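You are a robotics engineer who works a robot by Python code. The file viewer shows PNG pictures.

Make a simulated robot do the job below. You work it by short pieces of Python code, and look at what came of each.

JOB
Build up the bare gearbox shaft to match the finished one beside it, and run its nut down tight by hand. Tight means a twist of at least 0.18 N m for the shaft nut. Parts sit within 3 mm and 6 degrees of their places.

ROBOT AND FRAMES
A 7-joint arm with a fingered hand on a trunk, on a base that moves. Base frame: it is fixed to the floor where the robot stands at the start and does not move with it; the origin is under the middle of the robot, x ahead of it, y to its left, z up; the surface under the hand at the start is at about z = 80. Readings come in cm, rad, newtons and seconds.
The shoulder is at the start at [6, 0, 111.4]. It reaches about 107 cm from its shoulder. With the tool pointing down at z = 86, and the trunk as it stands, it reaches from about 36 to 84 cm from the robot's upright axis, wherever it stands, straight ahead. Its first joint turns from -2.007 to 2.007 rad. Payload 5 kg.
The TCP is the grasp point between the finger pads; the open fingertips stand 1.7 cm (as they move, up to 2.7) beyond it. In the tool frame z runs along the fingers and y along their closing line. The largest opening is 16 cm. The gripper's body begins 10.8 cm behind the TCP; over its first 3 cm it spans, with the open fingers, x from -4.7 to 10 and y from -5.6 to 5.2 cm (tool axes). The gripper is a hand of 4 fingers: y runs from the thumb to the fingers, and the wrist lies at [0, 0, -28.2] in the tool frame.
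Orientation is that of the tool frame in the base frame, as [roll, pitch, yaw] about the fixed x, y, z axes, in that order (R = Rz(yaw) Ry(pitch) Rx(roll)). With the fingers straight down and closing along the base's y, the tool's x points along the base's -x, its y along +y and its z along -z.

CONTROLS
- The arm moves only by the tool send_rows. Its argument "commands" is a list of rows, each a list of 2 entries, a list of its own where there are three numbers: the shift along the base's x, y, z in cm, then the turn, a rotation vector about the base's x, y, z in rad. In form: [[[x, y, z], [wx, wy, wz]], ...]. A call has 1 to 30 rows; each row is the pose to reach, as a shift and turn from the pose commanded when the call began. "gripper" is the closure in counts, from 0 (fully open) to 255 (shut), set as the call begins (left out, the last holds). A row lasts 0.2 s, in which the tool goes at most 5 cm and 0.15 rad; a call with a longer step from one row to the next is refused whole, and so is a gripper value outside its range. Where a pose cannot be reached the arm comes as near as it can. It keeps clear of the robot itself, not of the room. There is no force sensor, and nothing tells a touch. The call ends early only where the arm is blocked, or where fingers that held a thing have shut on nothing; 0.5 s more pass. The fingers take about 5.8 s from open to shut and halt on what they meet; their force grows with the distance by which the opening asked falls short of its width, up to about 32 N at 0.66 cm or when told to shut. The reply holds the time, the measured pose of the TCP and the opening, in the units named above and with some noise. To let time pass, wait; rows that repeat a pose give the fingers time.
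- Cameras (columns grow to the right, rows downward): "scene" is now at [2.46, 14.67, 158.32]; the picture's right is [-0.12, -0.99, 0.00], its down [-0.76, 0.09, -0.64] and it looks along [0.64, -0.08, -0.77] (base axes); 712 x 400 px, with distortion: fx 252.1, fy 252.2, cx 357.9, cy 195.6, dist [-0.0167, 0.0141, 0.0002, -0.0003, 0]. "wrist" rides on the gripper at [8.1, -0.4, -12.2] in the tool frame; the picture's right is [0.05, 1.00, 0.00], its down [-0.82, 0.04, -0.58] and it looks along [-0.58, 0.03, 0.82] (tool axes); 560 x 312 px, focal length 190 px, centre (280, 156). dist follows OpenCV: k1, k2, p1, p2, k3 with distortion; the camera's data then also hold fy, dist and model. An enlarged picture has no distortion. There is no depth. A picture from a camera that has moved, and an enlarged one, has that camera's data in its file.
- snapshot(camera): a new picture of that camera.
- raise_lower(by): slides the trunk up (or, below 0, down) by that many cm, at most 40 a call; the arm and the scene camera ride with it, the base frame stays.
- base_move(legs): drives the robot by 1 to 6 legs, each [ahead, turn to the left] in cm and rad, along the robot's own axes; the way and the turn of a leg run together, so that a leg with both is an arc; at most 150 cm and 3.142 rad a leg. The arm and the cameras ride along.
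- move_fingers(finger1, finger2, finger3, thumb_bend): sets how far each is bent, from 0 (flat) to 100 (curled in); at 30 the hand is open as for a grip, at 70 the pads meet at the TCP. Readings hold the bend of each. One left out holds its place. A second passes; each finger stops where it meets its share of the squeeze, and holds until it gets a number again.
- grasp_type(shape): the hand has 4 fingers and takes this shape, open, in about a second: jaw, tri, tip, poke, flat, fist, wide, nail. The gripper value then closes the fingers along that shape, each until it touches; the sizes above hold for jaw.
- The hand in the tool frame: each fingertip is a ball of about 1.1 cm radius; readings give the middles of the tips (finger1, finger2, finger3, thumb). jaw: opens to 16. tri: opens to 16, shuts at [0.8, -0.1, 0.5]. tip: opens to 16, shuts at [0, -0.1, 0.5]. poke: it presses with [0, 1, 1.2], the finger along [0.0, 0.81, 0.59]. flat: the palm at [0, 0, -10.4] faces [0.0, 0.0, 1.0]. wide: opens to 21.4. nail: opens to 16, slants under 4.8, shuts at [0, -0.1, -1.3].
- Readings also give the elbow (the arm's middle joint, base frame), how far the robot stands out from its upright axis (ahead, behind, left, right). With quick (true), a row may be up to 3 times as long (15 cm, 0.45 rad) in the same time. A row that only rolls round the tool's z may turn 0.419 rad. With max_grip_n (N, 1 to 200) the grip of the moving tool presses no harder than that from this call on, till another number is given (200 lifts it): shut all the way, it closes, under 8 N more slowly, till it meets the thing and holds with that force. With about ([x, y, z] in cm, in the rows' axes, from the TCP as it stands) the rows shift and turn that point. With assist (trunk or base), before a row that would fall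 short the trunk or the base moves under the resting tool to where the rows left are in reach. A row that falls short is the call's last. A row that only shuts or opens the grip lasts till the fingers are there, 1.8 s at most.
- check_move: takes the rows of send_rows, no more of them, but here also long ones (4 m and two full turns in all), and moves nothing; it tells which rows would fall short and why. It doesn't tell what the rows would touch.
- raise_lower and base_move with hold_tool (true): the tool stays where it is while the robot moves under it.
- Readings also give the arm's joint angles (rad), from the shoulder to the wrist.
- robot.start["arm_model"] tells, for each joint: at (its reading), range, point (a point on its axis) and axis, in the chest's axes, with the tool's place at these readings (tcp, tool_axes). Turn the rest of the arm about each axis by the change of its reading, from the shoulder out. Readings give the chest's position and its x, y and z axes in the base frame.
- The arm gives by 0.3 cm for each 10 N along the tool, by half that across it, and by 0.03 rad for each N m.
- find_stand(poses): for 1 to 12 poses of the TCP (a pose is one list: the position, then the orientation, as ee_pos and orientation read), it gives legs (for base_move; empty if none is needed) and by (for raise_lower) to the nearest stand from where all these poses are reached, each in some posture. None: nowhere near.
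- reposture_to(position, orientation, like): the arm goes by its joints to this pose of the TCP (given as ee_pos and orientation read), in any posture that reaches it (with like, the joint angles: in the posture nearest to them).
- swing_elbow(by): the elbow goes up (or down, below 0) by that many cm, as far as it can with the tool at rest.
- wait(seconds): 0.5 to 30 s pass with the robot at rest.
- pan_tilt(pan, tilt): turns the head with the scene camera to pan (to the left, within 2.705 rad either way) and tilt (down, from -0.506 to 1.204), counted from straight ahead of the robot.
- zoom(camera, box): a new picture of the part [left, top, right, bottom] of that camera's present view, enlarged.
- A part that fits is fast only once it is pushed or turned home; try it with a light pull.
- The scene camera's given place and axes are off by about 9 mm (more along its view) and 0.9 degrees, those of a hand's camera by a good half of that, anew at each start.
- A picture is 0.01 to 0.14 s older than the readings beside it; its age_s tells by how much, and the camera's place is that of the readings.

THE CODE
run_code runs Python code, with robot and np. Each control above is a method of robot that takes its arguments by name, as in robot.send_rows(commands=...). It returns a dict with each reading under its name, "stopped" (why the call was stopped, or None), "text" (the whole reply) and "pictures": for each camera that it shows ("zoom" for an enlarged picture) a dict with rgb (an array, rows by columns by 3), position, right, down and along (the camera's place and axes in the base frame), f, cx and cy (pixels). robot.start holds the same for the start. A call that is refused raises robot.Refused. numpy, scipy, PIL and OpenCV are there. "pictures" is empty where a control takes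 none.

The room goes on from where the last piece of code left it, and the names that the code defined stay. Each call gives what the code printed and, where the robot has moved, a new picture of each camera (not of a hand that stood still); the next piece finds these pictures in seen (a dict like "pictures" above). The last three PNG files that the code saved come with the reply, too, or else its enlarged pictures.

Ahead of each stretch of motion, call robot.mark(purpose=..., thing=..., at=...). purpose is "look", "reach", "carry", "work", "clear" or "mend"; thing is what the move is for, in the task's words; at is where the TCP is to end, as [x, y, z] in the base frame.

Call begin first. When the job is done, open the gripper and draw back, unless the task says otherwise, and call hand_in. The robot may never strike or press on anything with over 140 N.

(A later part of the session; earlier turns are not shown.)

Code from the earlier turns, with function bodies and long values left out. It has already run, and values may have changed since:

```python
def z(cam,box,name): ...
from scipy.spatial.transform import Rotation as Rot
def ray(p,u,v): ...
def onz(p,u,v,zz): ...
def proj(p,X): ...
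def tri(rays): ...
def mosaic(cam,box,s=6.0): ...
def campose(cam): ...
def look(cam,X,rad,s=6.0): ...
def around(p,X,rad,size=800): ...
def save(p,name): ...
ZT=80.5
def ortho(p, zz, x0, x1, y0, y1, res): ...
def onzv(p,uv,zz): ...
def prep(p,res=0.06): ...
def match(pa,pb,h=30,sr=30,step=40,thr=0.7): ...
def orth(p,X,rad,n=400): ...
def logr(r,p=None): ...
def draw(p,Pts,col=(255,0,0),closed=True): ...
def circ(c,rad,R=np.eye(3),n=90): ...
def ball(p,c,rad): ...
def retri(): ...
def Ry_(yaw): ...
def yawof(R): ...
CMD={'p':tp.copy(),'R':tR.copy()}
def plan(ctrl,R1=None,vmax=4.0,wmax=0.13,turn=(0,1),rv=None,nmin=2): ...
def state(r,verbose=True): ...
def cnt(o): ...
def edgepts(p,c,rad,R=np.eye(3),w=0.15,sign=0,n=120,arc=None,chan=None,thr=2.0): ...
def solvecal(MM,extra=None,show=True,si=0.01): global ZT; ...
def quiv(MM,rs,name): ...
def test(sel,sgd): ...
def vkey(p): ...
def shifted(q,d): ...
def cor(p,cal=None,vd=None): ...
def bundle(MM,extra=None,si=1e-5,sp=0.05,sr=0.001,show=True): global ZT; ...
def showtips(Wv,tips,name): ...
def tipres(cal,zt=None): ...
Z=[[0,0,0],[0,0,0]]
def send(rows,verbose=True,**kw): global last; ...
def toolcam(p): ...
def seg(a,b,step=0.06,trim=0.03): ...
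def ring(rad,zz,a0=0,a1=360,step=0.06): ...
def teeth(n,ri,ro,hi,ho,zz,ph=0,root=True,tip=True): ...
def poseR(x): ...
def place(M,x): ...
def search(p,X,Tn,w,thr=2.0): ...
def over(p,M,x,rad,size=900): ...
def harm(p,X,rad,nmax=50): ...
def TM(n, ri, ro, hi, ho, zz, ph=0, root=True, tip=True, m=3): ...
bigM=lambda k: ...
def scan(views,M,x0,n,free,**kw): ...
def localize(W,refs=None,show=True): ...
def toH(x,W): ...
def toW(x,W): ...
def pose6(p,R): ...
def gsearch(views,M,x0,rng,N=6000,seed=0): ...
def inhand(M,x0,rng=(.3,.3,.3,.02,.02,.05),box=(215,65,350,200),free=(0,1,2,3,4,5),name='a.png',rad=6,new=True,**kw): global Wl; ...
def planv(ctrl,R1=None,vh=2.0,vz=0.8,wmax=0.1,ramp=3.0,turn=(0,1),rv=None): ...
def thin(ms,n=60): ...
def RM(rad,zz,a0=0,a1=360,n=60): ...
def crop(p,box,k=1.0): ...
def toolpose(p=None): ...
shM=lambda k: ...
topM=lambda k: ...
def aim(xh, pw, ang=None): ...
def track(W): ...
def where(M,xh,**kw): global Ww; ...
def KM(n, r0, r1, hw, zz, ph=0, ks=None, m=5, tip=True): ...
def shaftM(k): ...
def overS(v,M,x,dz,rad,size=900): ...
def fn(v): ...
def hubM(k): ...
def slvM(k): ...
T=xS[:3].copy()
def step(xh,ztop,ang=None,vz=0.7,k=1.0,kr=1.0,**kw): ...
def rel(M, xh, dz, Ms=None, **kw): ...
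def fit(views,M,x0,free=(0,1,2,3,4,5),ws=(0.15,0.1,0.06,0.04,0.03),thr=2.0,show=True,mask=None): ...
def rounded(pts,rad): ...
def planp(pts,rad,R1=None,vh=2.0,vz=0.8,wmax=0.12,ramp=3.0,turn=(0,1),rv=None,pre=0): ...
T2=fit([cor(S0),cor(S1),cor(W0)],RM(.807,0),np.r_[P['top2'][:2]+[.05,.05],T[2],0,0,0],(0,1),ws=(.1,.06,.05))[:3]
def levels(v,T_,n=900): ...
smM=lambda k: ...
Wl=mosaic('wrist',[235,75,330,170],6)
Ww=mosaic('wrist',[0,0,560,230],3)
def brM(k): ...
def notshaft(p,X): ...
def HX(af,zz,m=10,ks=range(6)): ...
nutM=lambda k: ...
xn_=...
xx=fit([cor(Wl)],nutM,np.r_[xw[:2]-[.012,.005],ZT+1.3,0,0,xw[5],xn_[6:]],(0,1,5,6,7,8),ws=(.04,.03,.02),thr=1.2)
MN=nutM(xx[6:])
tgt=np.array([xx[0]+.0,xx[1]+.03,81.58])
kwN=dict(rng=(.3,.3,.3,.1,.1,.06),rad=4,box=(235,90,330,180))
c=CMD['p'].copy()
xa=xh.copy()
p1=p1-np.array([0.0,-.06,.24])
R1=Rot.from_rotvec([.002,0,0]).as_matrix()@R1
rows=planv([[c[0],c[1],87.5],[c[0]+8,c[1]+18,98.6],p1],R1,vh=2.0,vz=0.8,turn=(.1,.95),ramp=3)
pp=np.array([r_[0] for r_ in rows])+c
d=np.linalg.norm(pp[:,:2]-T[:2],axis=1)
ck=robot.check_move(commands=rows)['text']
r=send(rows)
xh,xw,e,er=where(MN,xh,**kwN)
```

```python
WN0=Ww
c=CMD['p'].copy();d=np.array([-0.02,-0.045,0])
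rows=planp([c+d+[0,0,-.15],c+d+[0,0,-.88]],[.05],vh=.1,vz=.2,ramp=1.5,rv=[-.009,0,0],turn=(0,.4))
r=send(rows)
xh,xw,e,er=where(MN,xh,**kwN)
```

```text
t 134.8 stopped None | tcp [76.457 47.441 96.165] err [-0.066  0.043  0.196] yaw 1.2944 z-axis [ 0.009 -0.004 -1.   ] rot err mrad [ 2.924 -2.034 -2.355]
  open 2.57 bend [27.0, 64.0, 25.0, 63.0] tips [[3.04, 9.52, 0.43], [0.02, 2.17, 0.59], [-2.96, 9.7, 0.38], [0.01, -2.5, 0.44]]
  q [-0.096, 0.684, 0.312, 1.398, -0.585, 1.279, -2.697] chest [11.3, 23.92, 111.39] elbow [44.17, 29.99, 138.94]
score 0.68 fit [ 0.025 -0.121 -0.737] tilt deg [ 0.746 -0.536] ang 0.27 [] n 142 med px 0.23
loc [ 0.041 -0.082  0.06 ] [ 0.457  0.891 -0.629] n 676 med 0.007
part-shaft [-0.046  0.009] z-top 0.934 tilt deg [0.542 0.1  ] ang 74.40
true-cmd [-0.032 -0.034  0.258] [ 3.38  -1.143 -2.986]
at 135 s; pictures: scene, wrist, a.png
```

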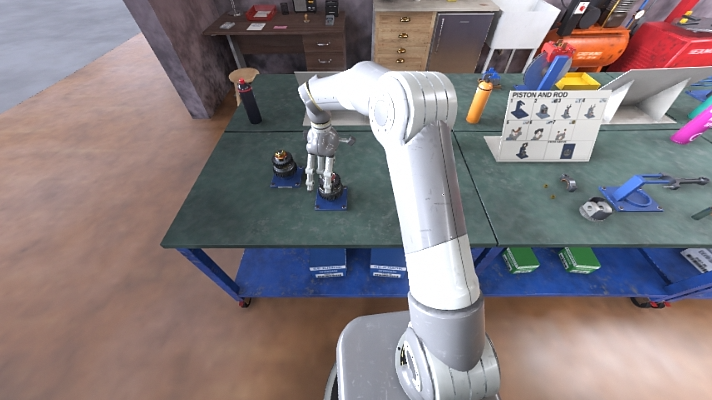

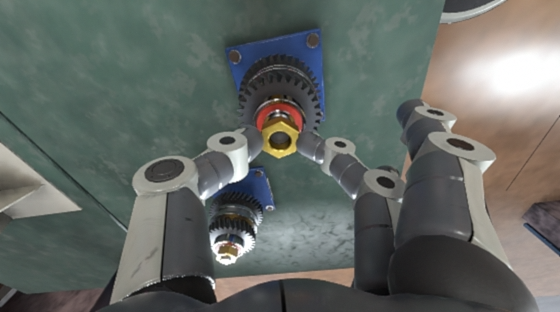

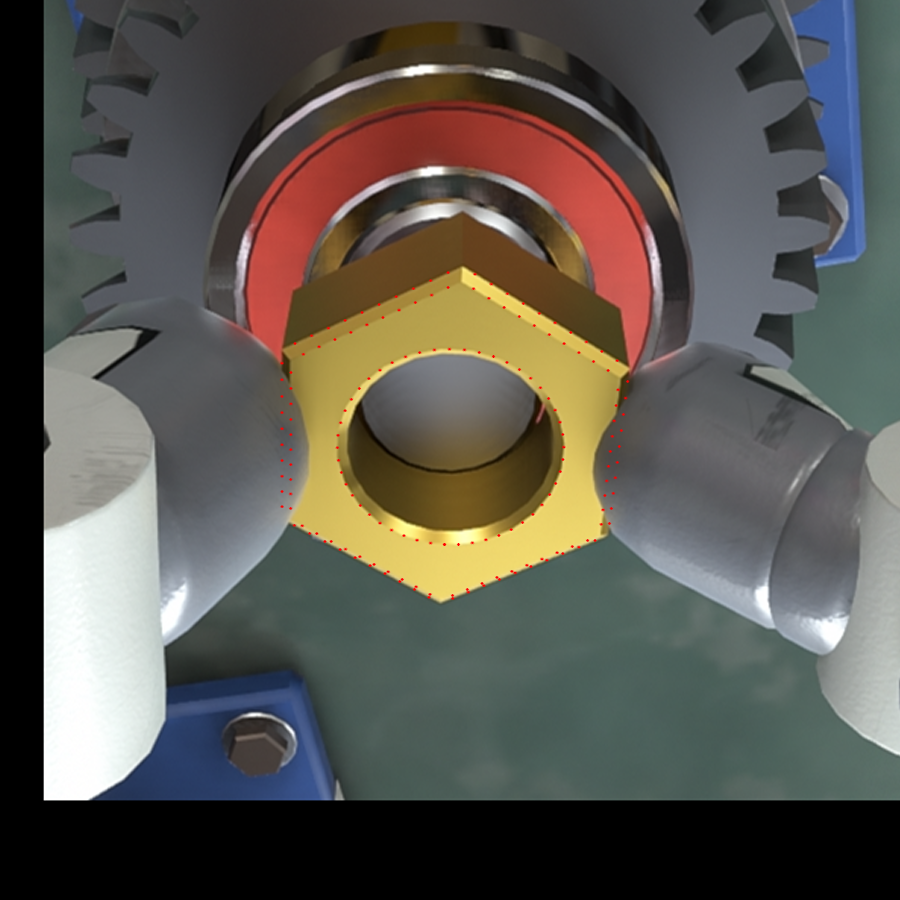

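```python
c=CMD['p'].copy()
r=send(planv([c+[.03,0,-.7]],vz=.22,ramp=1.5,rv=[-.004,0,0]))
xh,xw,e,er=where(MN,xh+[0,0,.15,0,0,0],**{**kwN,'rng':(.3,.3,.4,.06,.06,.06)})
```

```text
t 136.1 stopped None | tcp [76.463 47.358 95.403] err [-0.091 -0.04   0.135] yaw 1.2970 z-axis [ 0.01  -0.014 -1.   ] rot err mrad [-3.5   -2.493  0.167]
  open 2.57 bend [27.0, 64.0, 25.0, 63.0] tips [[3.04, 9.52, 0.43], [0.02, 2.17, 0.59], [-2.96, 9.7, 0.38], [0.01, -2.5, 0.44]]
  q [-0.101, 0.696, 0.307, 1.398, -0.592, 1.272, -2.69] chest [11.3, 23.93, 111.39] elbow [44.28, 30.54, 138.77]
score 0.66 fit [ 0.031 -0.104 -0.738] tilt deg [ 0.659 -1.355] ang 0.26 [] n 141 med px 0.23
loc [ 0.09  -0.061  0.076] [ 2.241  2.17  -2.672] n 653 med 0.007
part-shaft [-0.006 -0.03 ] z-top 0.200 tilt deg [ 0.811 -0.158] ang 74.42
true-cmd [-0.007 -0.078  0.224] [-1.262 -0.318 -2.505]
at 136 s; pictures: scene, wrist, a.png
```

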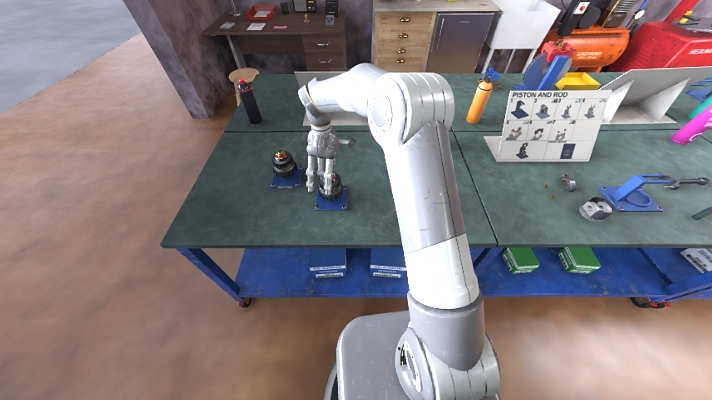

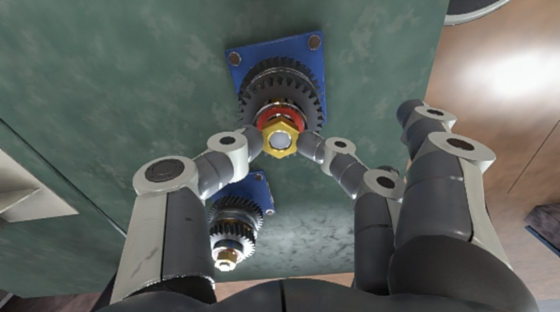

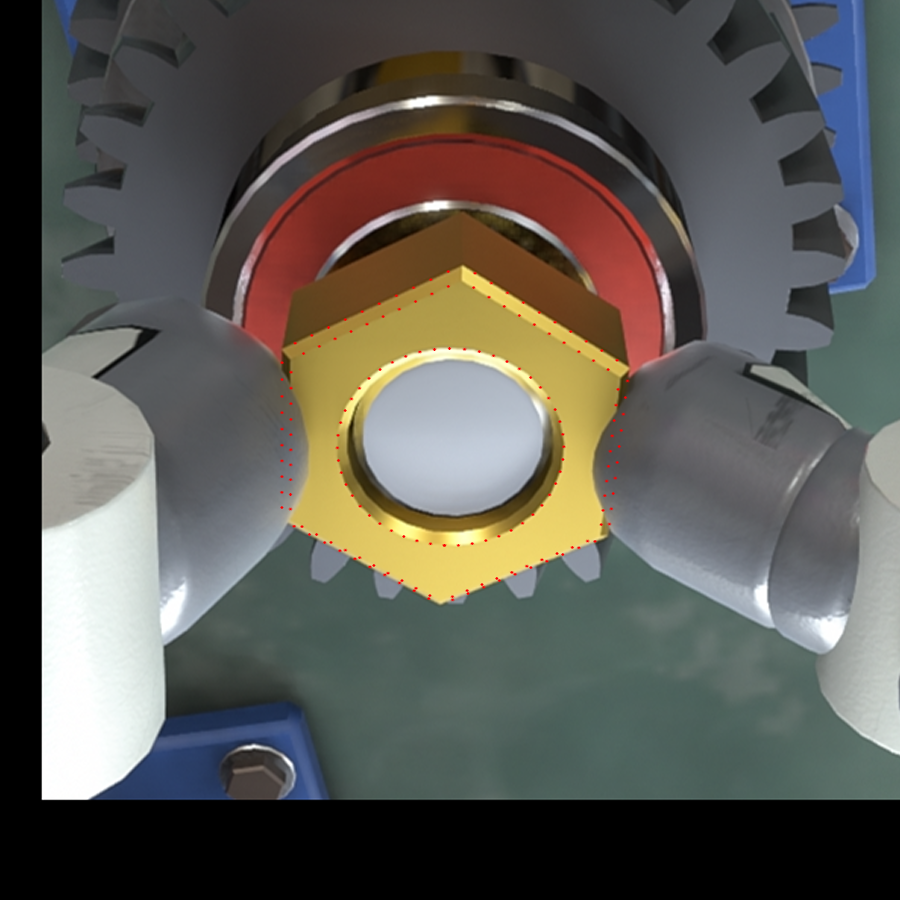

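```python
c=CMD['p'].copy()
r=send(planv([c+[0,.02,-.62]],vz=.2,ramp=1.5,rv=[.008,.004,0]))
xh,xw,e,er=where(MN,xh+[0,0,.1,0,0,0],**{**kwN,'rng':(.3,.3,.3,.04,.04,.06)})
```

```text
t 137.2 stopped None | tcp [76.522 47.465 95.247] err [-0.031  0.047  0.599] yaw 1.2947 z-axis [ 0.011 -0.002 -1.   ] rot err mrad [-0.002 -8.293 -2.093]
  open 2.56 bend [27.0, 64.0, 25.0, 63.0] tips [[3.04, 9.52, 0.43], [0.02, 2.17, 0.59], [-2.96, 9.7, 0.38], [0.01, -2.5, 0.44]]
  q [-0.096, 0.696, 0.311, 1.405, -0.581, 1.253, -2.684] chest [11.22, 23.89, 111.37] elbow [44.49, 30.09, 138.86]
score 0.65 fit [ 0.032 -0.073 -0.654] tilt deg [ 0.711 -0.771] ang 0.27 [] n 136 med px 0.24
loc [ 0.025 -0.128  0.041] [ 0.856 -0.386 -1.119] n 634 med 0.007
part-shaft [-0.019  0.012] z-top 0.085 tilt deg [ 0.843 -0.2  ] ang 74.39
true-cmd [ 0.007 -0.072  0.647] [ 0.85  -8.679 -3.215]
at 137 s; pictures: scene, wrist, a.png
```

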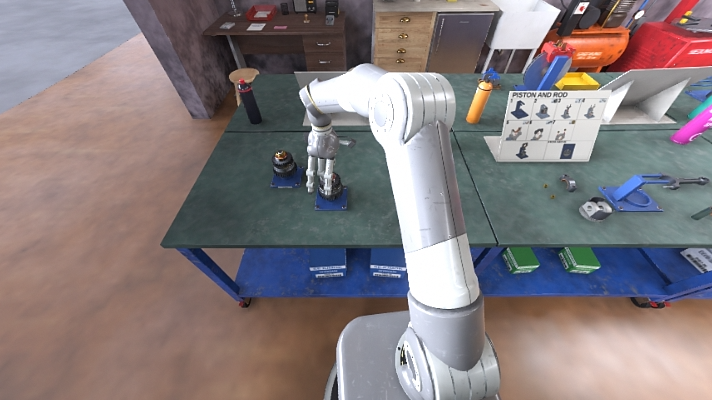

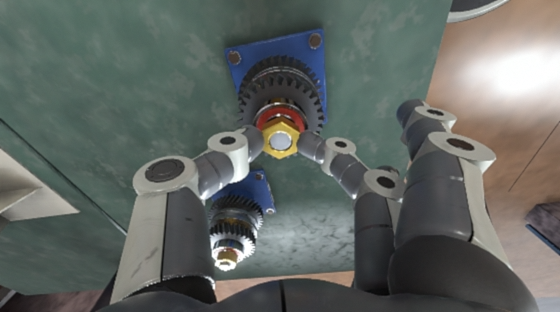

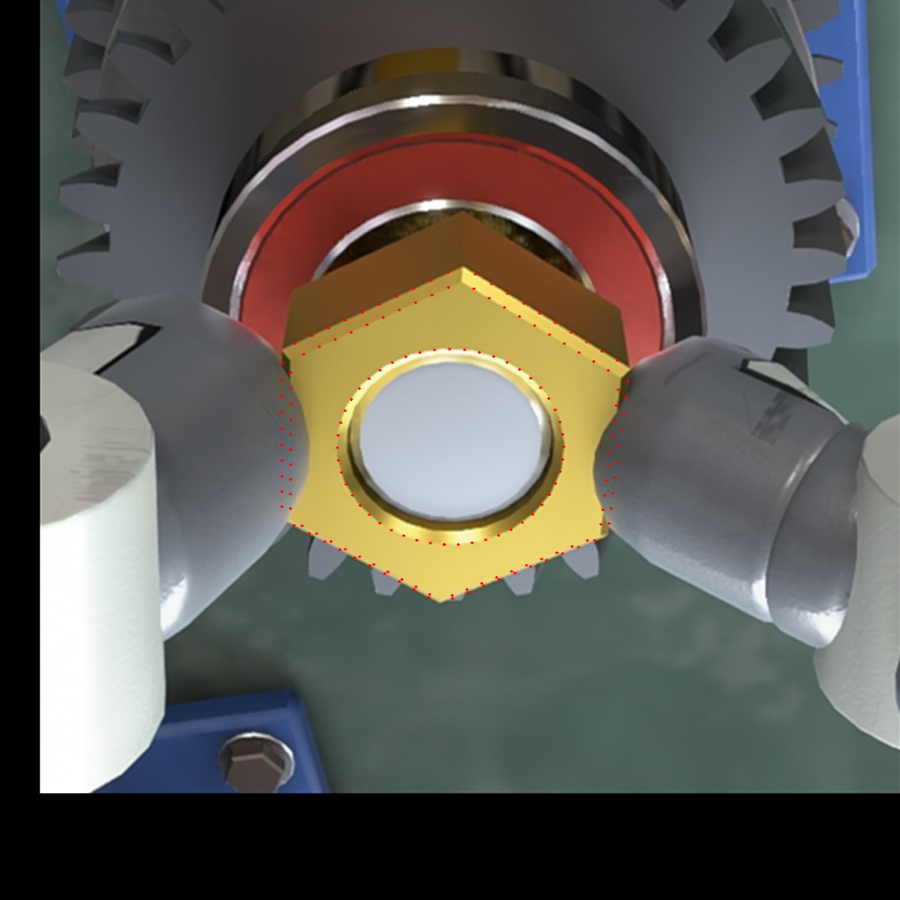

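```python
EXY=np.array([-0.01,-0.06]);YAW=yawof(CMD['R']);print(CMD['R'][:,2],YAW)
def rollrows(dyaw,z1,off=(0,0),w=0.36,pre=0,post=0,zfirst=None,ramp=2.5):
    for N in range(2,31):
        t=np.arange(N)+.5;v=np.minimum(1,np.minimum(t,N-t)/min(ramp,N/2));f=np.cumsum(v)/v.sum()
        if (v/v.sum()).max()*abs(dyaw)<=w:break
    f=np.r_[np.zeros(pre),f,np.ones(post)];z0=CMD['p'][2] if zfirst is None else zfirst;rows=[]
    for g in f:
        y=YAW+dyaw*g;o=Rot.from_euler('z',y).apply([off[0],off[1],0])[:2]
        p=np.r_[T[:2]-EXY-o,z0+(z1-z0)*g]
        rows.append([(p-CMD['p']).tolist(),Rot.from_matrix(Ry_(y)@CMD['R'].T).as_rotvec().tolist()])
    return rows
def roll(dyaw,z1,off=(0,0),w=0.36,pre=0,post=0,zfirst=None,ramp=2.5,**kw):
    global YAW
    rows=rollrows(dyaw,z1,off,w,pre,post,zfirst,ramp)
    ck=robot.check_move(commands=rows)['text'];assert 'every row' in ck,ck
    r=send(rows,**kw);YAW+=dyaw;return r
c=CMD['p'].copy()
robot.mark(purpose='work',thing='shaft nut',at=[T[0],T[1],c[2]+.2])
r=roll(-np.radians(300),c[2]+0.02,off=(0.02,-0.08),w=0.3,zfirst=c[2]+0.15)
kwN['rng']=(.25,.25,.35,.02,.02,.3)
xh,xw,e,er=where(MN,np.r_[xh[:3],0,0,0],**kwN)
```

```text
[ 0.003 -0.002 -1.   ] 1.2968008405464522
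Traceback (most recent call last):
  File "code65", line 19, in <module>
    r=roll(-np.radians(300),c[2]+0.02,off=(0.02,-0.08),w=0.3,zfirst=c[2]+0.15)
  File "code65", line 15, in roll
    ck=robot.check_move(commands=rows)['text'];assert 'every row' in ck,ck
                                                      ^^^^^^^^^^^^^^^^^
AssertionError: would fall short: row 12, 13, 14, 15, 16, 17, 18, 19, 20 (row 12: joint 7 at its end (1 is at the shoulder); short by 0.1 cm and 2.443 rad; another posture of the arm reaches the last pose; with assist the robot looks for a place from which the rows are in reach)
fingertips at the last pose, as now bent (base frame): [[72.0, 38.6, 94.3], [75.1, 45.8, 94.2], [67.6, 42.7, 94.4], [78.5, 49.2, 94.4]]
at 137 s; pictures: scene, wrist
```

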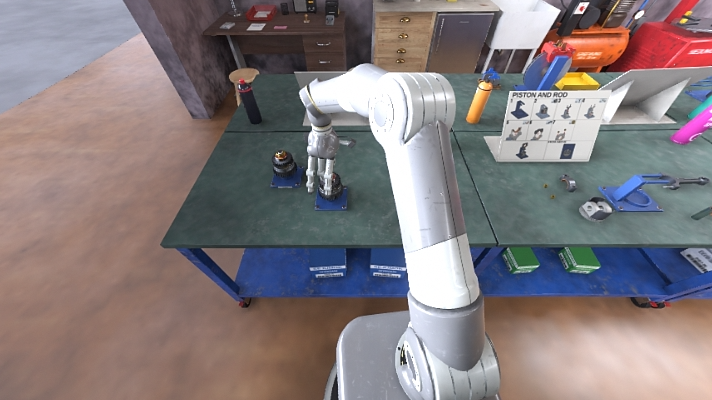

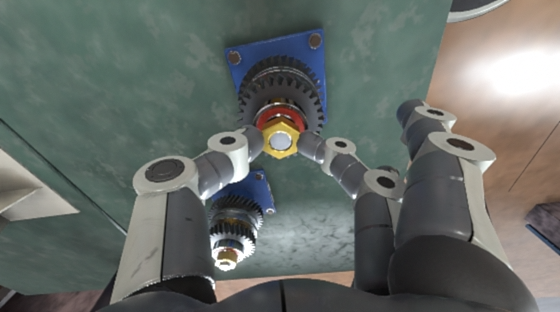

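```python
def rollrows(dyaw,z1,off=(0,0),w=0.36,pre=0,post=0,zfirst=None,ramp=2.5):
    for N in range(2,31):
        t=np.arange(N)+.5;v=np.minimum(1,np.minimum(t,N-t)/min(ramp,N/2));f=np.cumsum(v)/v.sum()
        if (v/v.sum()).max()*abs(dyaw)<=w:break
    f=np.r_[np.zeros(pre),f,np.ones(post)];z0=CMD['p'][2] if zfirst is None else zfirst;rows=[]
    for g in f:
        y=YAW+dyaw*g;o=Rot.from_euler('z',y).apply([off[0],off[1],0])[:2]
        p=np.r_[T[:2]-EXY-o,z0+(z1-z0)*g]
        rows.append([(p-CMD['p']).tolist(),(-CMD['R'][:,2]*dyaw*g).tolist()])
    return rows
r=roll(-np.radians(300),c[2]+0.02,off=(0.02,-0.08),w=0.3,zfirst=c[2]+0.15)
kwN['rng']=(.25,.25,.35,.02,.02,.3)
xh,xw,e,er=where(MN,np.r_[xh[:3],0,0,0],**kwN)
```

```text
t 141.6 stopped None | tcp [76.46  47.316 95.109] err [-0.173 -0.018  0.441] yaw 2.3434 z-axis [ 0.009 -0.001 -1.   ] rot err mrad [ 1.448 -5.459 -0.588]
  open 2.64 bend [27.0, 64.0, 25.0, 63.0] tips [[3.04, 9.52, 0.43], [0.02, 2.17, 0.59], [-2.96, 9.7, 0.38], [0.01, -2.5, 0.44]]
  q [-0.845, 0.871, -0.906, 1.403, 0.295, 1.417, 1.904] chest [11.23, 23.91, 111.36] elbow [38.59, 47.17, 134.59]
score 0.62 fit [ 0.049 -0.072 -0.596] tilt deg [ 0.47  -0.605] ang 1.43 [] n 141 med px 0.24
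loc [ 0.14  -0.085  0.056] [1.385 0.151 1.19 ] n 279 med 0.009
part-shaft [-0.052 -0.017] z-top 0.021 tilt deg [0.127 0.279] ang 135.76
true-cmd [-0.041 -0.093  0.505] [ 2.835 -5.307  0.598]
at 142 s; pictures: scene, wrist, a.png
```

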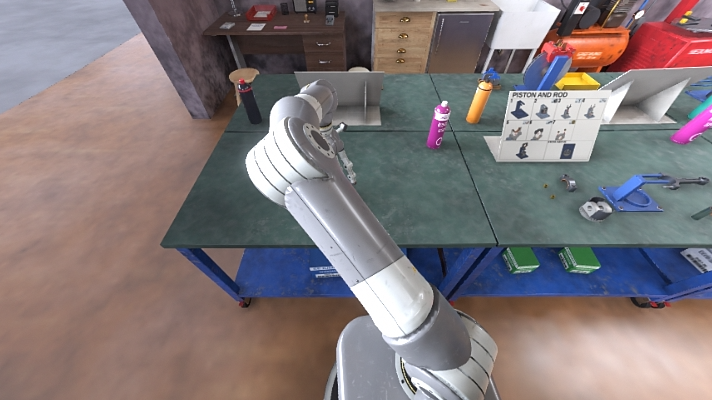

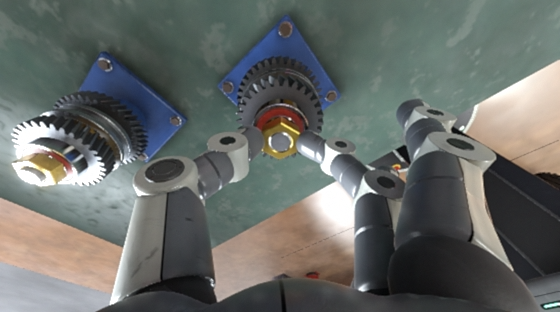

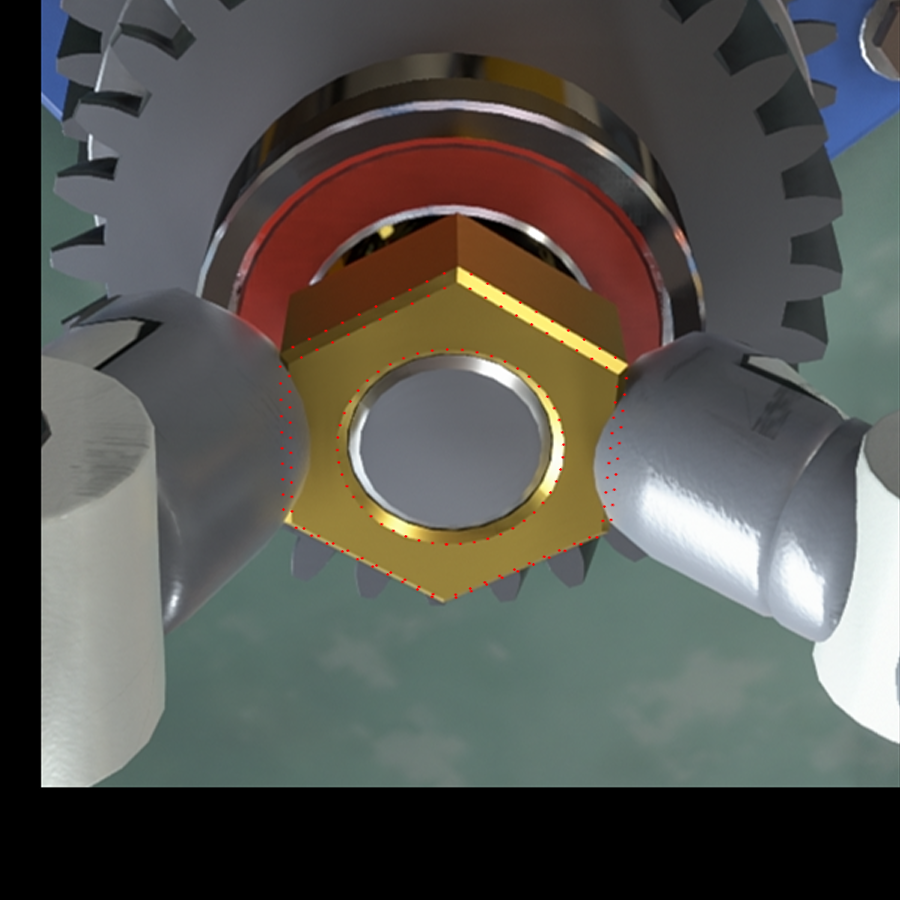

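```python
def nutz(W,Tc,ang,z0,name=None,angr=0.1):
    q=cor(W);top=RM(.807,0,n=80)
    xt,_=gsearch([q],top,np.r_[Tc,0,0,0],(.07,.07,0,0,0,0),N=500);xt=fit([q],top,xt,(0,1),ws=(.04,.03,.02),thr=1.2,show=False)
    x0=np.r_[xt[:2],Tc[2]+z0,0,0,ang]
    o=q['position'];X=place(MN,x0)[0];d=X-o;A=o+d*((Tc[2]-o[2])/d[:,2])[:,None];vis=(np.linalg.norm(A[:,:2]-Tc[:2],axis=1)>.95)|(z0>0)
    x,s=gsearch([q],MN[vis],x0,(0,0,.2,0,0,angr),N=2000);x=fit([q],MN[vis],x,(2,5),ws=(.04,.03,.02),thr=1.2,show=False)
    xf=fit([q],MN[vis],x,(0,1,2,5),ws=(.03,.02),thr=1.2,show=False)
    print('nut top vs tip: coaxial %.3f free'%(x[2]-Tc[2]),xf[:3]-xt[:3],'angle %.2f'%np.degrees(xf[5]),'score %.2f'%s,'tip off',xt[:2]-Tc[:2])
    if name:save(over(q,MN[vis],x,3.5,800),name)
    return x[2]-Tc[2],xf[5]
nz,na=nutz(Wl,T,xw[5],-.03)
Wm=look('wrist',T2-[0,0,3],7);nutz(Wm,T2,0,-.5,'a.png',angr=.53);save(levels(Wm,T2),'b.png');print(last['text'])
```

```text
nut top vs tip: coaxial 0.023 free [ 0.008 -0.01   0.045] angle 135.78 score 0.62 tip off [-0.05  -0.016]
nut top vs tip: coaxial -0.447 free [-0.04  -0.117 -0.378] angle -2.13 score 0.86 tip off [-0.01   0.035]
time: 141.6
ee_pos: [76.74, 47.43, 94.94]
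orientation: [-3.137, -0.005, -0.799]
opening: 2.64
shape: tip
bend: [27.0, 64.0, 25.0, 63.0]
fingertips: [[3.04, 9.52, 0.43], [0.02, 2.17, 0.59], [-2.96, 9.7, 0.38], [0.01, -2.5, 0.44]]
joint angles: [-0.845, 0.871, -0.906, 1.403, 0.295, 1.417, 1.904]
elbow: [38.59, 47.17, 134.59]
joints allow a turn about the tool's z of: [2.094, -5.585]
trunk travel left (down, up): [-72.3, 26.7]
robot x, y, heading: [11.15, 23.51, 0.075]
stands out: [74.9, 30.2, 34.5, 34.5]
chest position: [11.23, 23.91, 111.36]
chest axes: [[0.9971, 0.0761, 0.0004], [-0.0761, 0.9971, -0.0002], [-0.0004, 0.0002, 1.0]]
head pan, tilt: [-0.117, 0.874]
at 142 s; pictures: a.png, b.png
```

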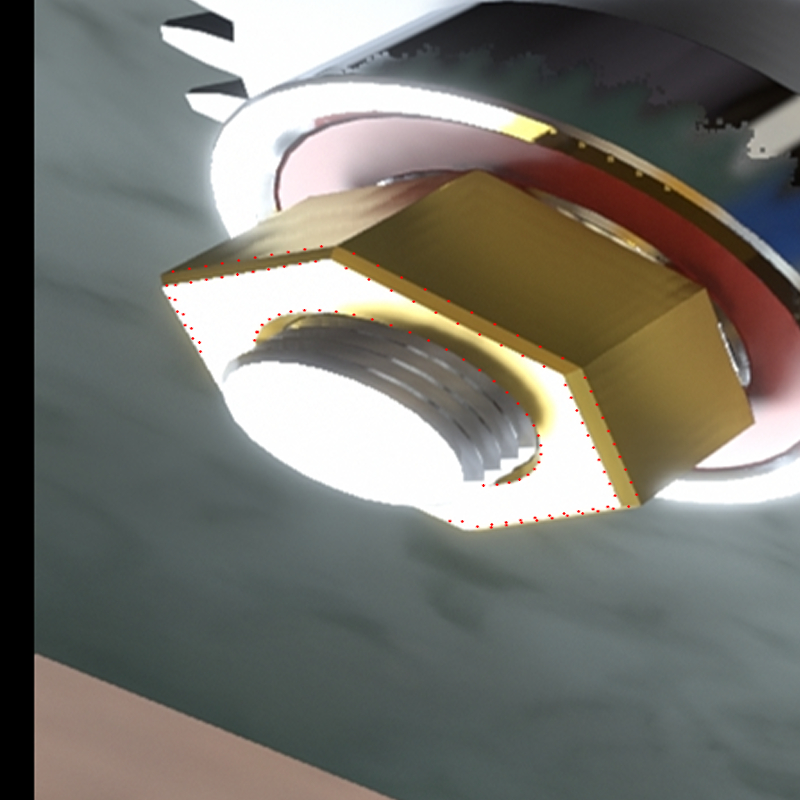

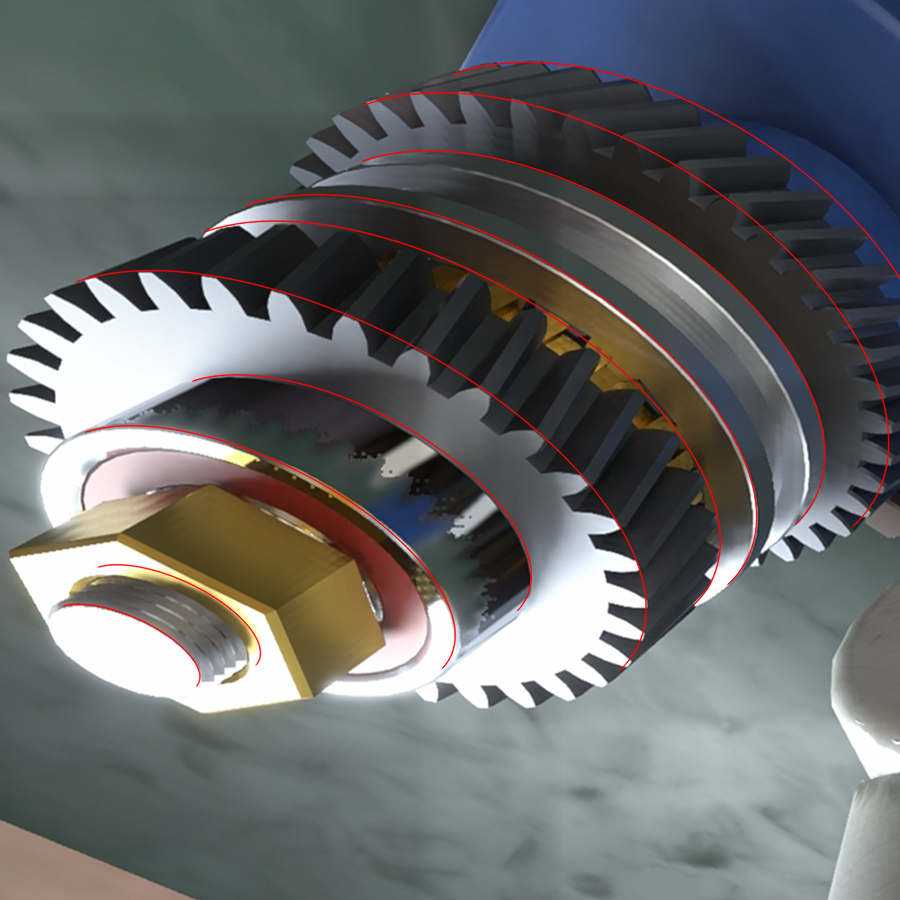

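```python
EXY=np.array([-0.02,-0.07])
def nutlook(z0,ang,name='a.png',angr=0.25):
    global Wl,Ww,e,er
    Wl=mosaic('wrist',[235,95,330,185],6);Ww=mosaic('wrist',[0,0,560,200],3);localize(Ww);e,er=track(Ww)
    z_,a_=nutz(Wl,T,ang,z0,name,angr);h=toW(np.zeros(6),Ww)
    print('true tcp',h[:3]-T,'hand yaw %.2f'%np.degrees(h[5]),'nut rel hand %.2f'%((np.degrees(a_-h[5])+30)%60-30));return z_,a_
robot.mark(purpose='work',thing='shaft nut',at=[T[0],T[1],94.7])
r=send([Z],gripper=cnt(4.5));assert r['opening']>4.0
r=roll(np.radians(301),94.63,off=(0,-0.04),w=0.4)
nz,na=nutlook(nz,YAW,'b.png')
r=send([Z],gripper=255,max_grip_n=10)
r=roll(-np.radians(360),94.47,off=(0,-0.04),w=0.36)
nz,na=nutlook(nz-.15,YAW)
```

```text
t 143.1 stopped None | tcp [76.529 47.264 94.781] err [-0.104 -0.069  0.112] yaw 2.3454 z-axis [ 0.006 -0.003 -1.   ] rot err mrad [-0.928 -3.022  1.427]
  open 4.56 bend [4.0, 59.0, 3.0, 58.0] tips [[3.01, 12.13, -1.12], [0.01, 3.33, 0.55], [-2.99, 12.39, -1.41], [0.03, -3.54, 0.35]]
  q [-0.843, 0.874, -0.904, 1.403, 0.295, 1.415, 1.904] chest [11.18, 23.75, 111.43] elbow [39.19, 47.18, 133.99]
t 146.8 stopped None | tcp [76.616 47.279 94.699] err [-0.031 -0.145  0.069] yaw 1.3168 z-axis [ 0.007 -0.001 -1.   ] rot err mrad [ 1.331 -4.216  2.511]
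  open 4.55 bend [2.0, 59.0, 2.0, 58.0] tips [[3.03, 12.49, -1.5], [0.01, 3.33, 0.55], [-2.91, 12.43, -1.47], [0.03, -3.54, 0.35]]
  q [-0.089, 0.707, 0.316, 1.401, -0.583, 1.253, -2.709] chest [11.18, 23.74, 111.44] elbow [44.4, 30.09, 138.32]
loc [ 0.096 -0.008  0.122] [ 1.423  1.208 -1.937] n 649 med 0.007
true-cmd [ 0.065 -0.138  0.2  ] [ 2.751 -3.011  0.57 ]
nut top vs tip: coaxial 0.027 free [-0.002 -0.004  0.034] angle 75.68 score 0.79 tip off [-0.022 -0.023]
true tcp [ 0.046 -0.058  0.274] hand yaw 75.33 nut rel hand 0.34
t 148.5 stopped None | tcp [76.567 47.297 94.646] err [-0.08  -0.127  0.016] yaw 1.3166 z-axis [ 0.006 -0.001 -1.   ] rot err mrad [ 1.167 -3.329  2.372]
  open 2.72 bend [11.0, 64.0, 11.0, 63.0] tips [[2.97, 11.34, -0.74], [0.0, 2.35, 0.6], [-3.04, 11.43, -0.74], [0.02, -2.5, 0.27]]
  q [-0.091, 0.707, 0.316, 1.401, -0.583, 1.253, -2.707] chest [11.17, 23.74, 111.44] elbow [44.4, 30.09, 138.32]
t 153.0 stopped None | tcp [76.58  47.459 94.764] err [-0.067  0.035  0.294] yaw 1.3096 z-axis [ 0.005 -0.    -1.   ] rot err mrad [ 2.321 -2.313 -4.639]
  open 2.69 bend [27.0, 64.0, 27.0, 63.0] tips [[3.06, 9.44, 0.37], [0.0, 2.35, 0.6], [-3.0, 9.41, 0.58], [0.02, -2.5, 0.27]]
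  q [-0.944, 1.014, -1.15, 1.405, 0.471, 1.56, 2.768] chest [11.16, 23.74, 111.46] elbow [37.86, 51.46, 130.31]
loc [ 0.029 -0.171 -0.057] [ 0.834  2.242 -1.016] n 622 med 0.006
true-cmd [-0.058 -0.127  0.24 ] [ 3.148 -0.07  -5.659]
nut top vs tip: coaxial -0.111 free [-0.002 -0.003 -0.105] angle -283.45 score 0.75 tip off [-0.025 -0.025]
true tcp [-0.076 -0.047  0.153] hand yaw 74.98 nut rel hand 1.58
at 153 s; pictures: scene, wrist, b.png, a.png
```

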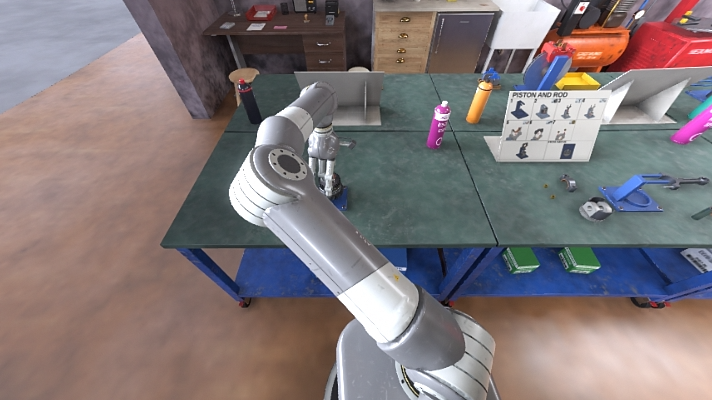

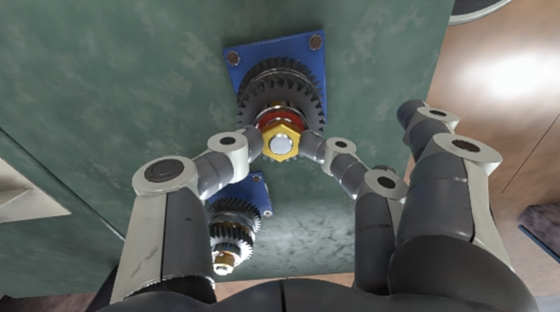

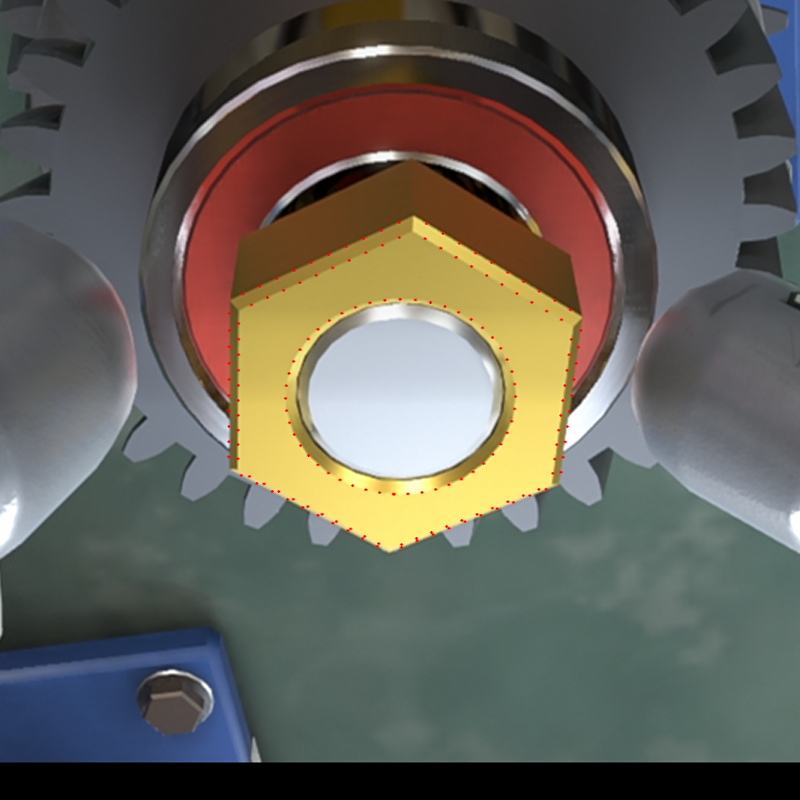

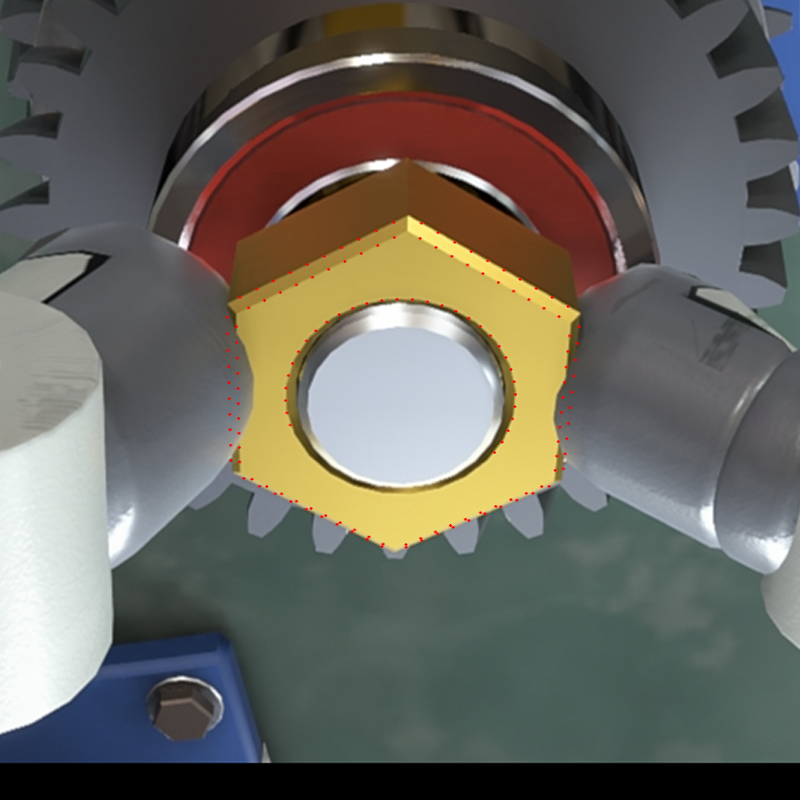

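```python
EXY=np.array([0.0,-0.1])
def cycle(z0,z1,turn=360,back=361,grip=10):
    global nz,na
    robot.mark(purpose='work',thing='shaft nut',at=[T[0],T[1],z1+.22])
    r=send([Z],gripper=cnt(4.5),verbose=False);assert r['opening']>4.0
    r=roll(np.radians(back),z0,off=(0,-0.04),w=0.4)
    r=send([Z],gripper=255,max_grip_n=grip);assert 2.3<r['opening']<3.1
    r=roll(-np.radians(turn),z1,off=(0,-0.04),w=0.36)
    nz,na=nutlook(nz-.15*turn/360,YAW)
cycle(94.5,94.35)
```

```text
t 158.6 stopped None | tcp [76.595 47.433 94.665] err [-0.032 -0.02   0.165] yaw 1.3340 z-axis [ 0.006 -0.001 -1.   ] rot err mrad [ 1.127 -3.097  2.266]
  open 4.71 bend [2.0, 59.0, 1.0, 58.0] tips [[2.99, 12.48, -1.47], [0.01, 3.34, 0.58], [-2.98, 12.51, -1.47], [0.01, -3.56, 0.33]]
  q [-0.094, 0.707, 0.312, 1.405, -0.581, 1.248, -2.724] chest [11.26, 23.85, 111.5] elbow [44.41, 30.1, 138.66]
t 160.5 stopped None | tcp [76.641 47.365 94.589] err [ 0.014 -0.089  0.089] yaw 1.3317 z-axis [ 0.007 -0.001 -1.   ] rot err mrad [ 1.546 -3.773  0.046]
  open 2.86 bend [13.0, 64.0, 12.0, 63.0] tips [[2.98, 11.2, -0.52], [-0.02, 2.25, 0.55], [-2.97, 11.23, -0.42], [0.05, -2.46, 0.32]]
  q [-0.094, 0.707, 0.311, 1.405, -0.579, 1.248, -2.723] chest [11.24, 23.85, 111.5] elbow [44.41, 30.1, 138.66]
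t 164.8 stopped None | tcp [76.574 47.481 94.721] err [-0.054  0.028  0.371] yaw 1.3317 z-axis [ 0.005 -0.005 -1.   ] rot err mrad [-2.834 -1.483 -0.036]
  open 2.78 bend [27.0, 64.0, 27.0, 63.0] tips [[2.95, 9.44, 0.58], [-0.03, 2.11, 0.51], [-2.98, 9.41, 0.51], [0.12, -2.68, 0.33]]
  q [-0.948, 1.016, -1.152, 1.403, 0.468, 1.56, 2.747] chest [11.18, 23.8, 111.29] elbow [37.8, 51.44, 130.31]
loc [-0.019 -0.162 -0.065] [0.292 0.008 1.422] n 635 med 0.006
true-cmd [-0.084 -0.129  0.308] [-2.542 -1.477  1.386]
nut top vs tip: coaxial -0.262 free [-0.005 -0.017 -0.229] angle -282.21 score 0.72 tip off [-0.023 -0.023]
true tcp [-0.123 -0.02   0.101] hand yaw 76.38 nut rel hand 1.41
at 165 s; pictures: scene, wrist, a.png
```

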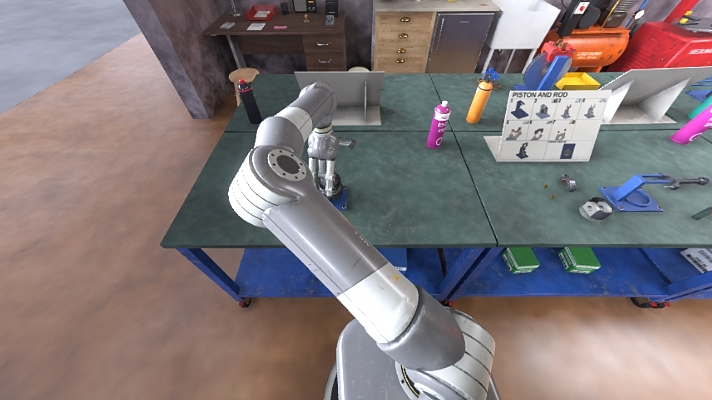

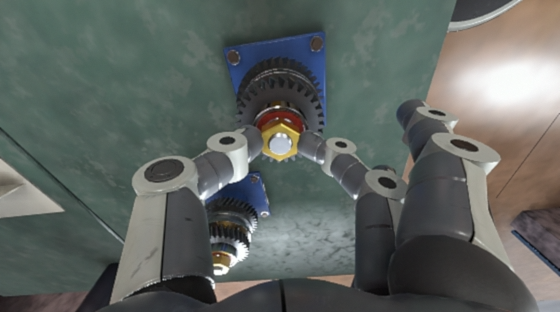

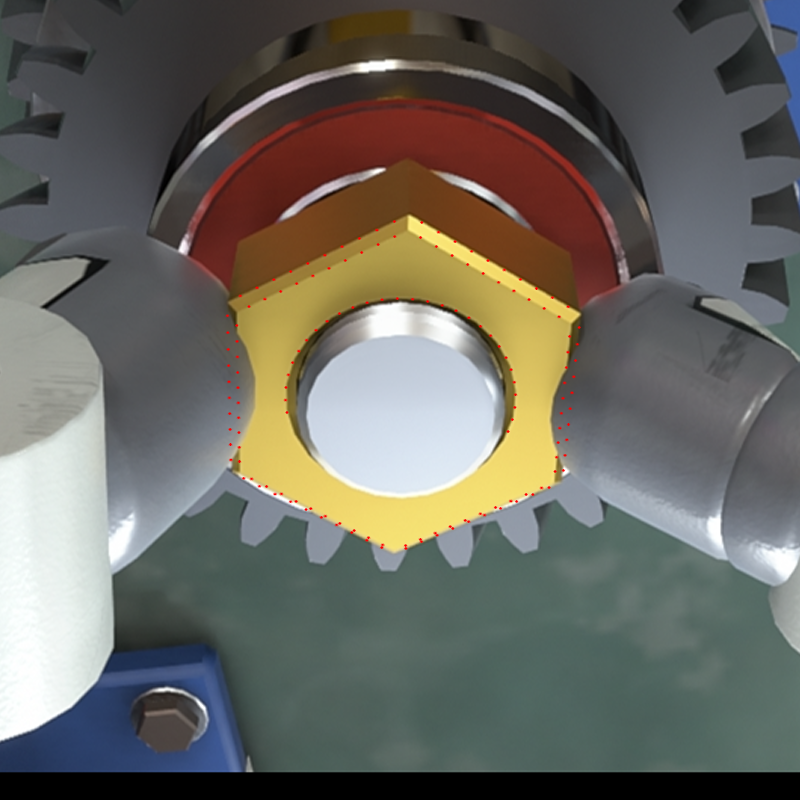

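```python
EXY=np.array([-0.03,-0.1])
cycle(94.42,94.27,back=360.5)
```

```text
t 170.6 stopped None | tcp [76.562 47.454 94.577] err [-0.095  0.001  0.157] yaw 1.3442 z-axis [ 0.008  0.    -1.   ] rot err mrad [ 2.442 -4.746  3.827]
  open 4.53 bend [6.0, 58.0, 1.0, 59.0] tips [[2.91, 11.82, -0.9], [0.02, 3.41, 0.57], [-2.93, 12.51, -1.54], [0.01, -3.49, 0.39]]
  q [-0.082, 0.71, 0.328, 1.407, -0.592, 1.246, -2.724] chest [11.2, 23.89, 111.44] elbow [44.79, 30.01, 138.5]
t 172.5 stopped None | tcp [76.629 47.26  94.518] err [-0.028 -0.193  0.098] yaw 1.3412 z-axis [ 0.006 -0.001 -1.   ] rot err mrad [ 1.695 -2.506  0.786]
  open 2.76 bend [13.0, 64.0, 14.0, 63.0] tips [[2.95, 11.0, -0.27], [-0.03, 2.33, 0.66], [-2.99, 11.03, -0.34], [-0.02, -2.46, 0.43]]
  q [-0.082, 0.71, 0.328, 1.403, -0.592, 1.25, -2.726] chest [11.2, 23.89, 111.44] elbow [44.62, 30.12, 138.24]
t 176.9 stopped None | tcp [76.609 47.276 94.572] err [-0.048 -0.177  0.302] yaw 1.3350 z-axis [ 0.004 -0.004 -1.   ] rot err mrad [-1.208 -0.854 -5.451]
  open 2.68 bend [27.0, 64.0, 27.0, 63.0] tips [[2.95, 9.52, 0.42], [-0.05, 2.29, 0.65], [-2.99, 9.41, 0.41], [-0.02, -2.46, 0.43]]
  q [-0.941, 1.007, -1.14, 1.401, 0.459, 1.555, 2.751] chest [11.15, 23.73, 111.28] elbow [37.91, 50.87, 130.36]
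loc [ 0.025 -0.042  0.077] [2.188 2.109 3.   ] n 635 med 0.007
true-cmd [-0.073 -0.188  0.394] [ 0.975  1.258 -2.45 ]
nut top vs tip: coaxial -0.419 free [-0.003  0.    -0.418] angle -281.01 score 0.67 tip off [-0.02  -0.024]
true tcp [-0.082 -0.079  0.107] hand yaw 76.66 nut rel hand 2.33
at 177 s; pictures: scene, wrist, a.png
```

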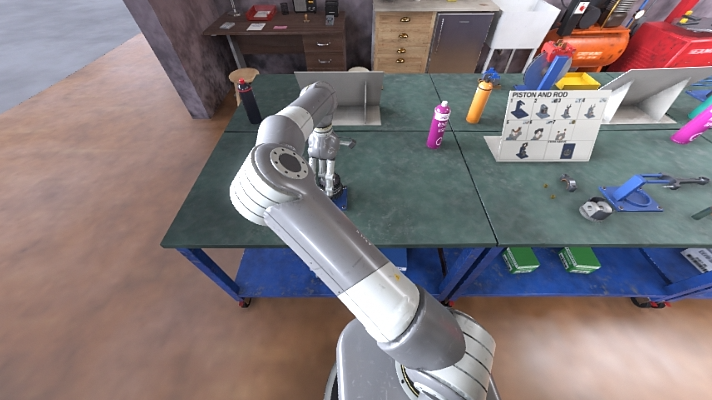

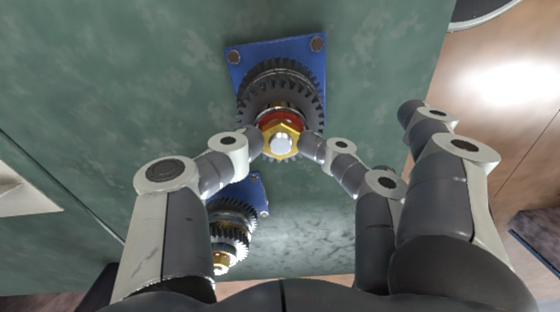

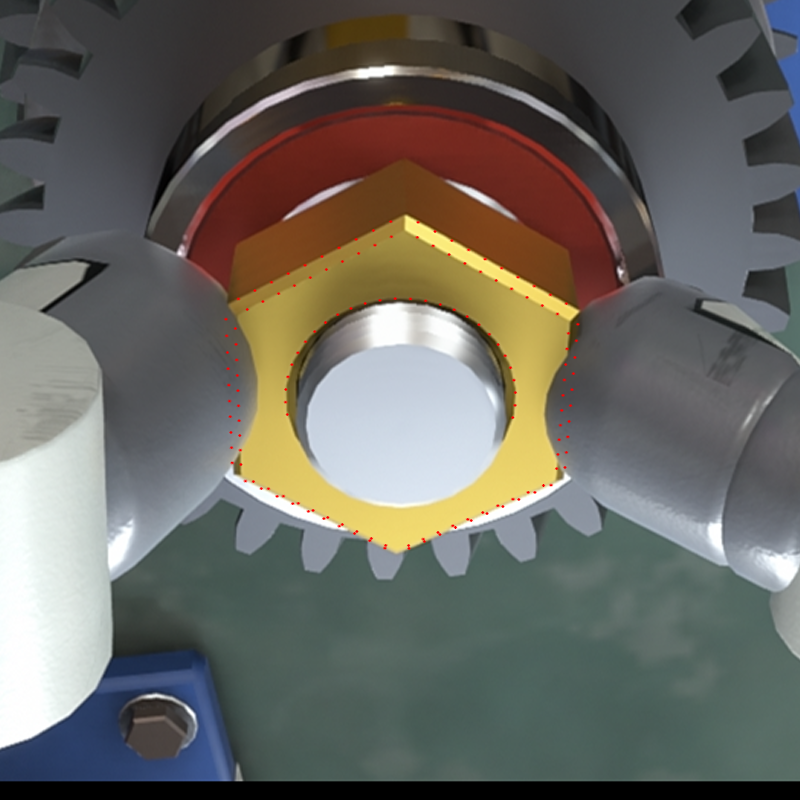

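```python
robot.mark(purpose='work',thing='shaft nut',at=[T[0],T[1],94.62])
r=send([Z],gripper=cnt(4.5),verbose=False);assert r['opening']>4.0
r=roll(np.radians(242),94.38,off=(0,-0.04),w=0.4)
r=send([Z],gripper=255,max_grip_n=18);assert 2.3<r['opening']<3.1
nz,na=nutlook(nz,YAW,'b.png')
r=roll(-np.radians(80),94.36,off=(0,-0.04),w=0.2)
nz,na=nutlook(nz-.03,YAW+.2,angr=.35)
```

```text
t 181.5 stopped None | tcp [76.699 47.279 94.504] err [-0.023 -0.195  0.124] yaw -0.7166 z-axis [ 0.007 -0.003 -1.   ] rot err mrad [-0.161 -3.878  2.41 ]
  open 4.54 bend [2.0, 58.0, 2.0, 59.0] tips [[3.0, 12.5, -1.56], [-0.02, 3.37, 0.55], [-3.05, 12.18, -1.28], [0.03, -3.49, 0.41]]
  q [-0.372, 0.691, -0.112, 1.405, -0.264, 1.229, -0.869] chest [11.25, 23.89, 111.52] elbow [42.35, 35.94, 138.7]
t 183.2 stopped None | tcp [76.785 47.352 94.375] err [ 0.062 -0.122 -0.005] yaw -0.7191 z-axis [ 0.012  0.001 -1.   ] rot err mrad [ 3.871 -8.63  -0.067]
  open 2.82 bend [16.0, 63.0, 16.0, 63.0] tips [[3.0, 10.94, -0.31], [-0.06, 2.54, 0.58], [-2.94, 10.72, -0.16], [-0.03, -2.51, 0.37]]
  q [-0.37, 0.688, -0.112, 1.412, -0.257, 1.216, -0.864] chest [11.26, 23.89, 111.52] elbow [42.43, 35.71, 139.03]
loc [-0.084 -0.011  0.156] [ 1.276  0.481 -0.191] n 297 med 0.009
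true-cmd [-0.028 -0.118  0.142] [ 5.147 -8.149 -0.265]
nut top vs tip: coaxial -0.423 free [ 0.006 -0.    -0.434] angle -41.26 score 0.72 tip off [-0.024 -0.031]
true tcp [ 0.028  0.012 -0.035] hand yaw -41.22 nut rel hand -0.04
t 185.5 stopped None | tcp [76.535 46.904 94.445] err [-0.195 -0.519  0.085] yaw -2.1110 z-axis [ 0.008 -0.011 -1.   ] rot err mrad [-8.416 -4.762  4.261]
  open 2.74 bend [27.0, 63.0, 27.0, 63.0] tips [[3.0, 9.38, 0.51], [-0.04, 2.34, 0.59], [-2.98, 9.42, 0.54], [-0.03, -2.62, 0.39]]
  q [-0.572, 0.724, -0.422, 1.41, -0.051, 1.258, 0.368] chest [11.27, 23.72, 111.37] elbow [40.88, 40.19, 137.95]
loc [-0.023  0.018  0.08 ] [-0.887  1.467  0.89 ] n 413 med 0.01
true-cmd [-0.23  -0.515  0.177] [-9.298 -3.297  5.159]
nut top vs tip: coaxial -0.451 free [-0.003 -0.006 -0.464] angle -97.43 score 0.77 tip off [-0.031 -0.017]
true tcp [-0.166 -0.435 -0.02 ] hand yaw -120.90 nut rel hand 23.47
at 186 s; pictures: scene, wrist, b.png, a.png
```

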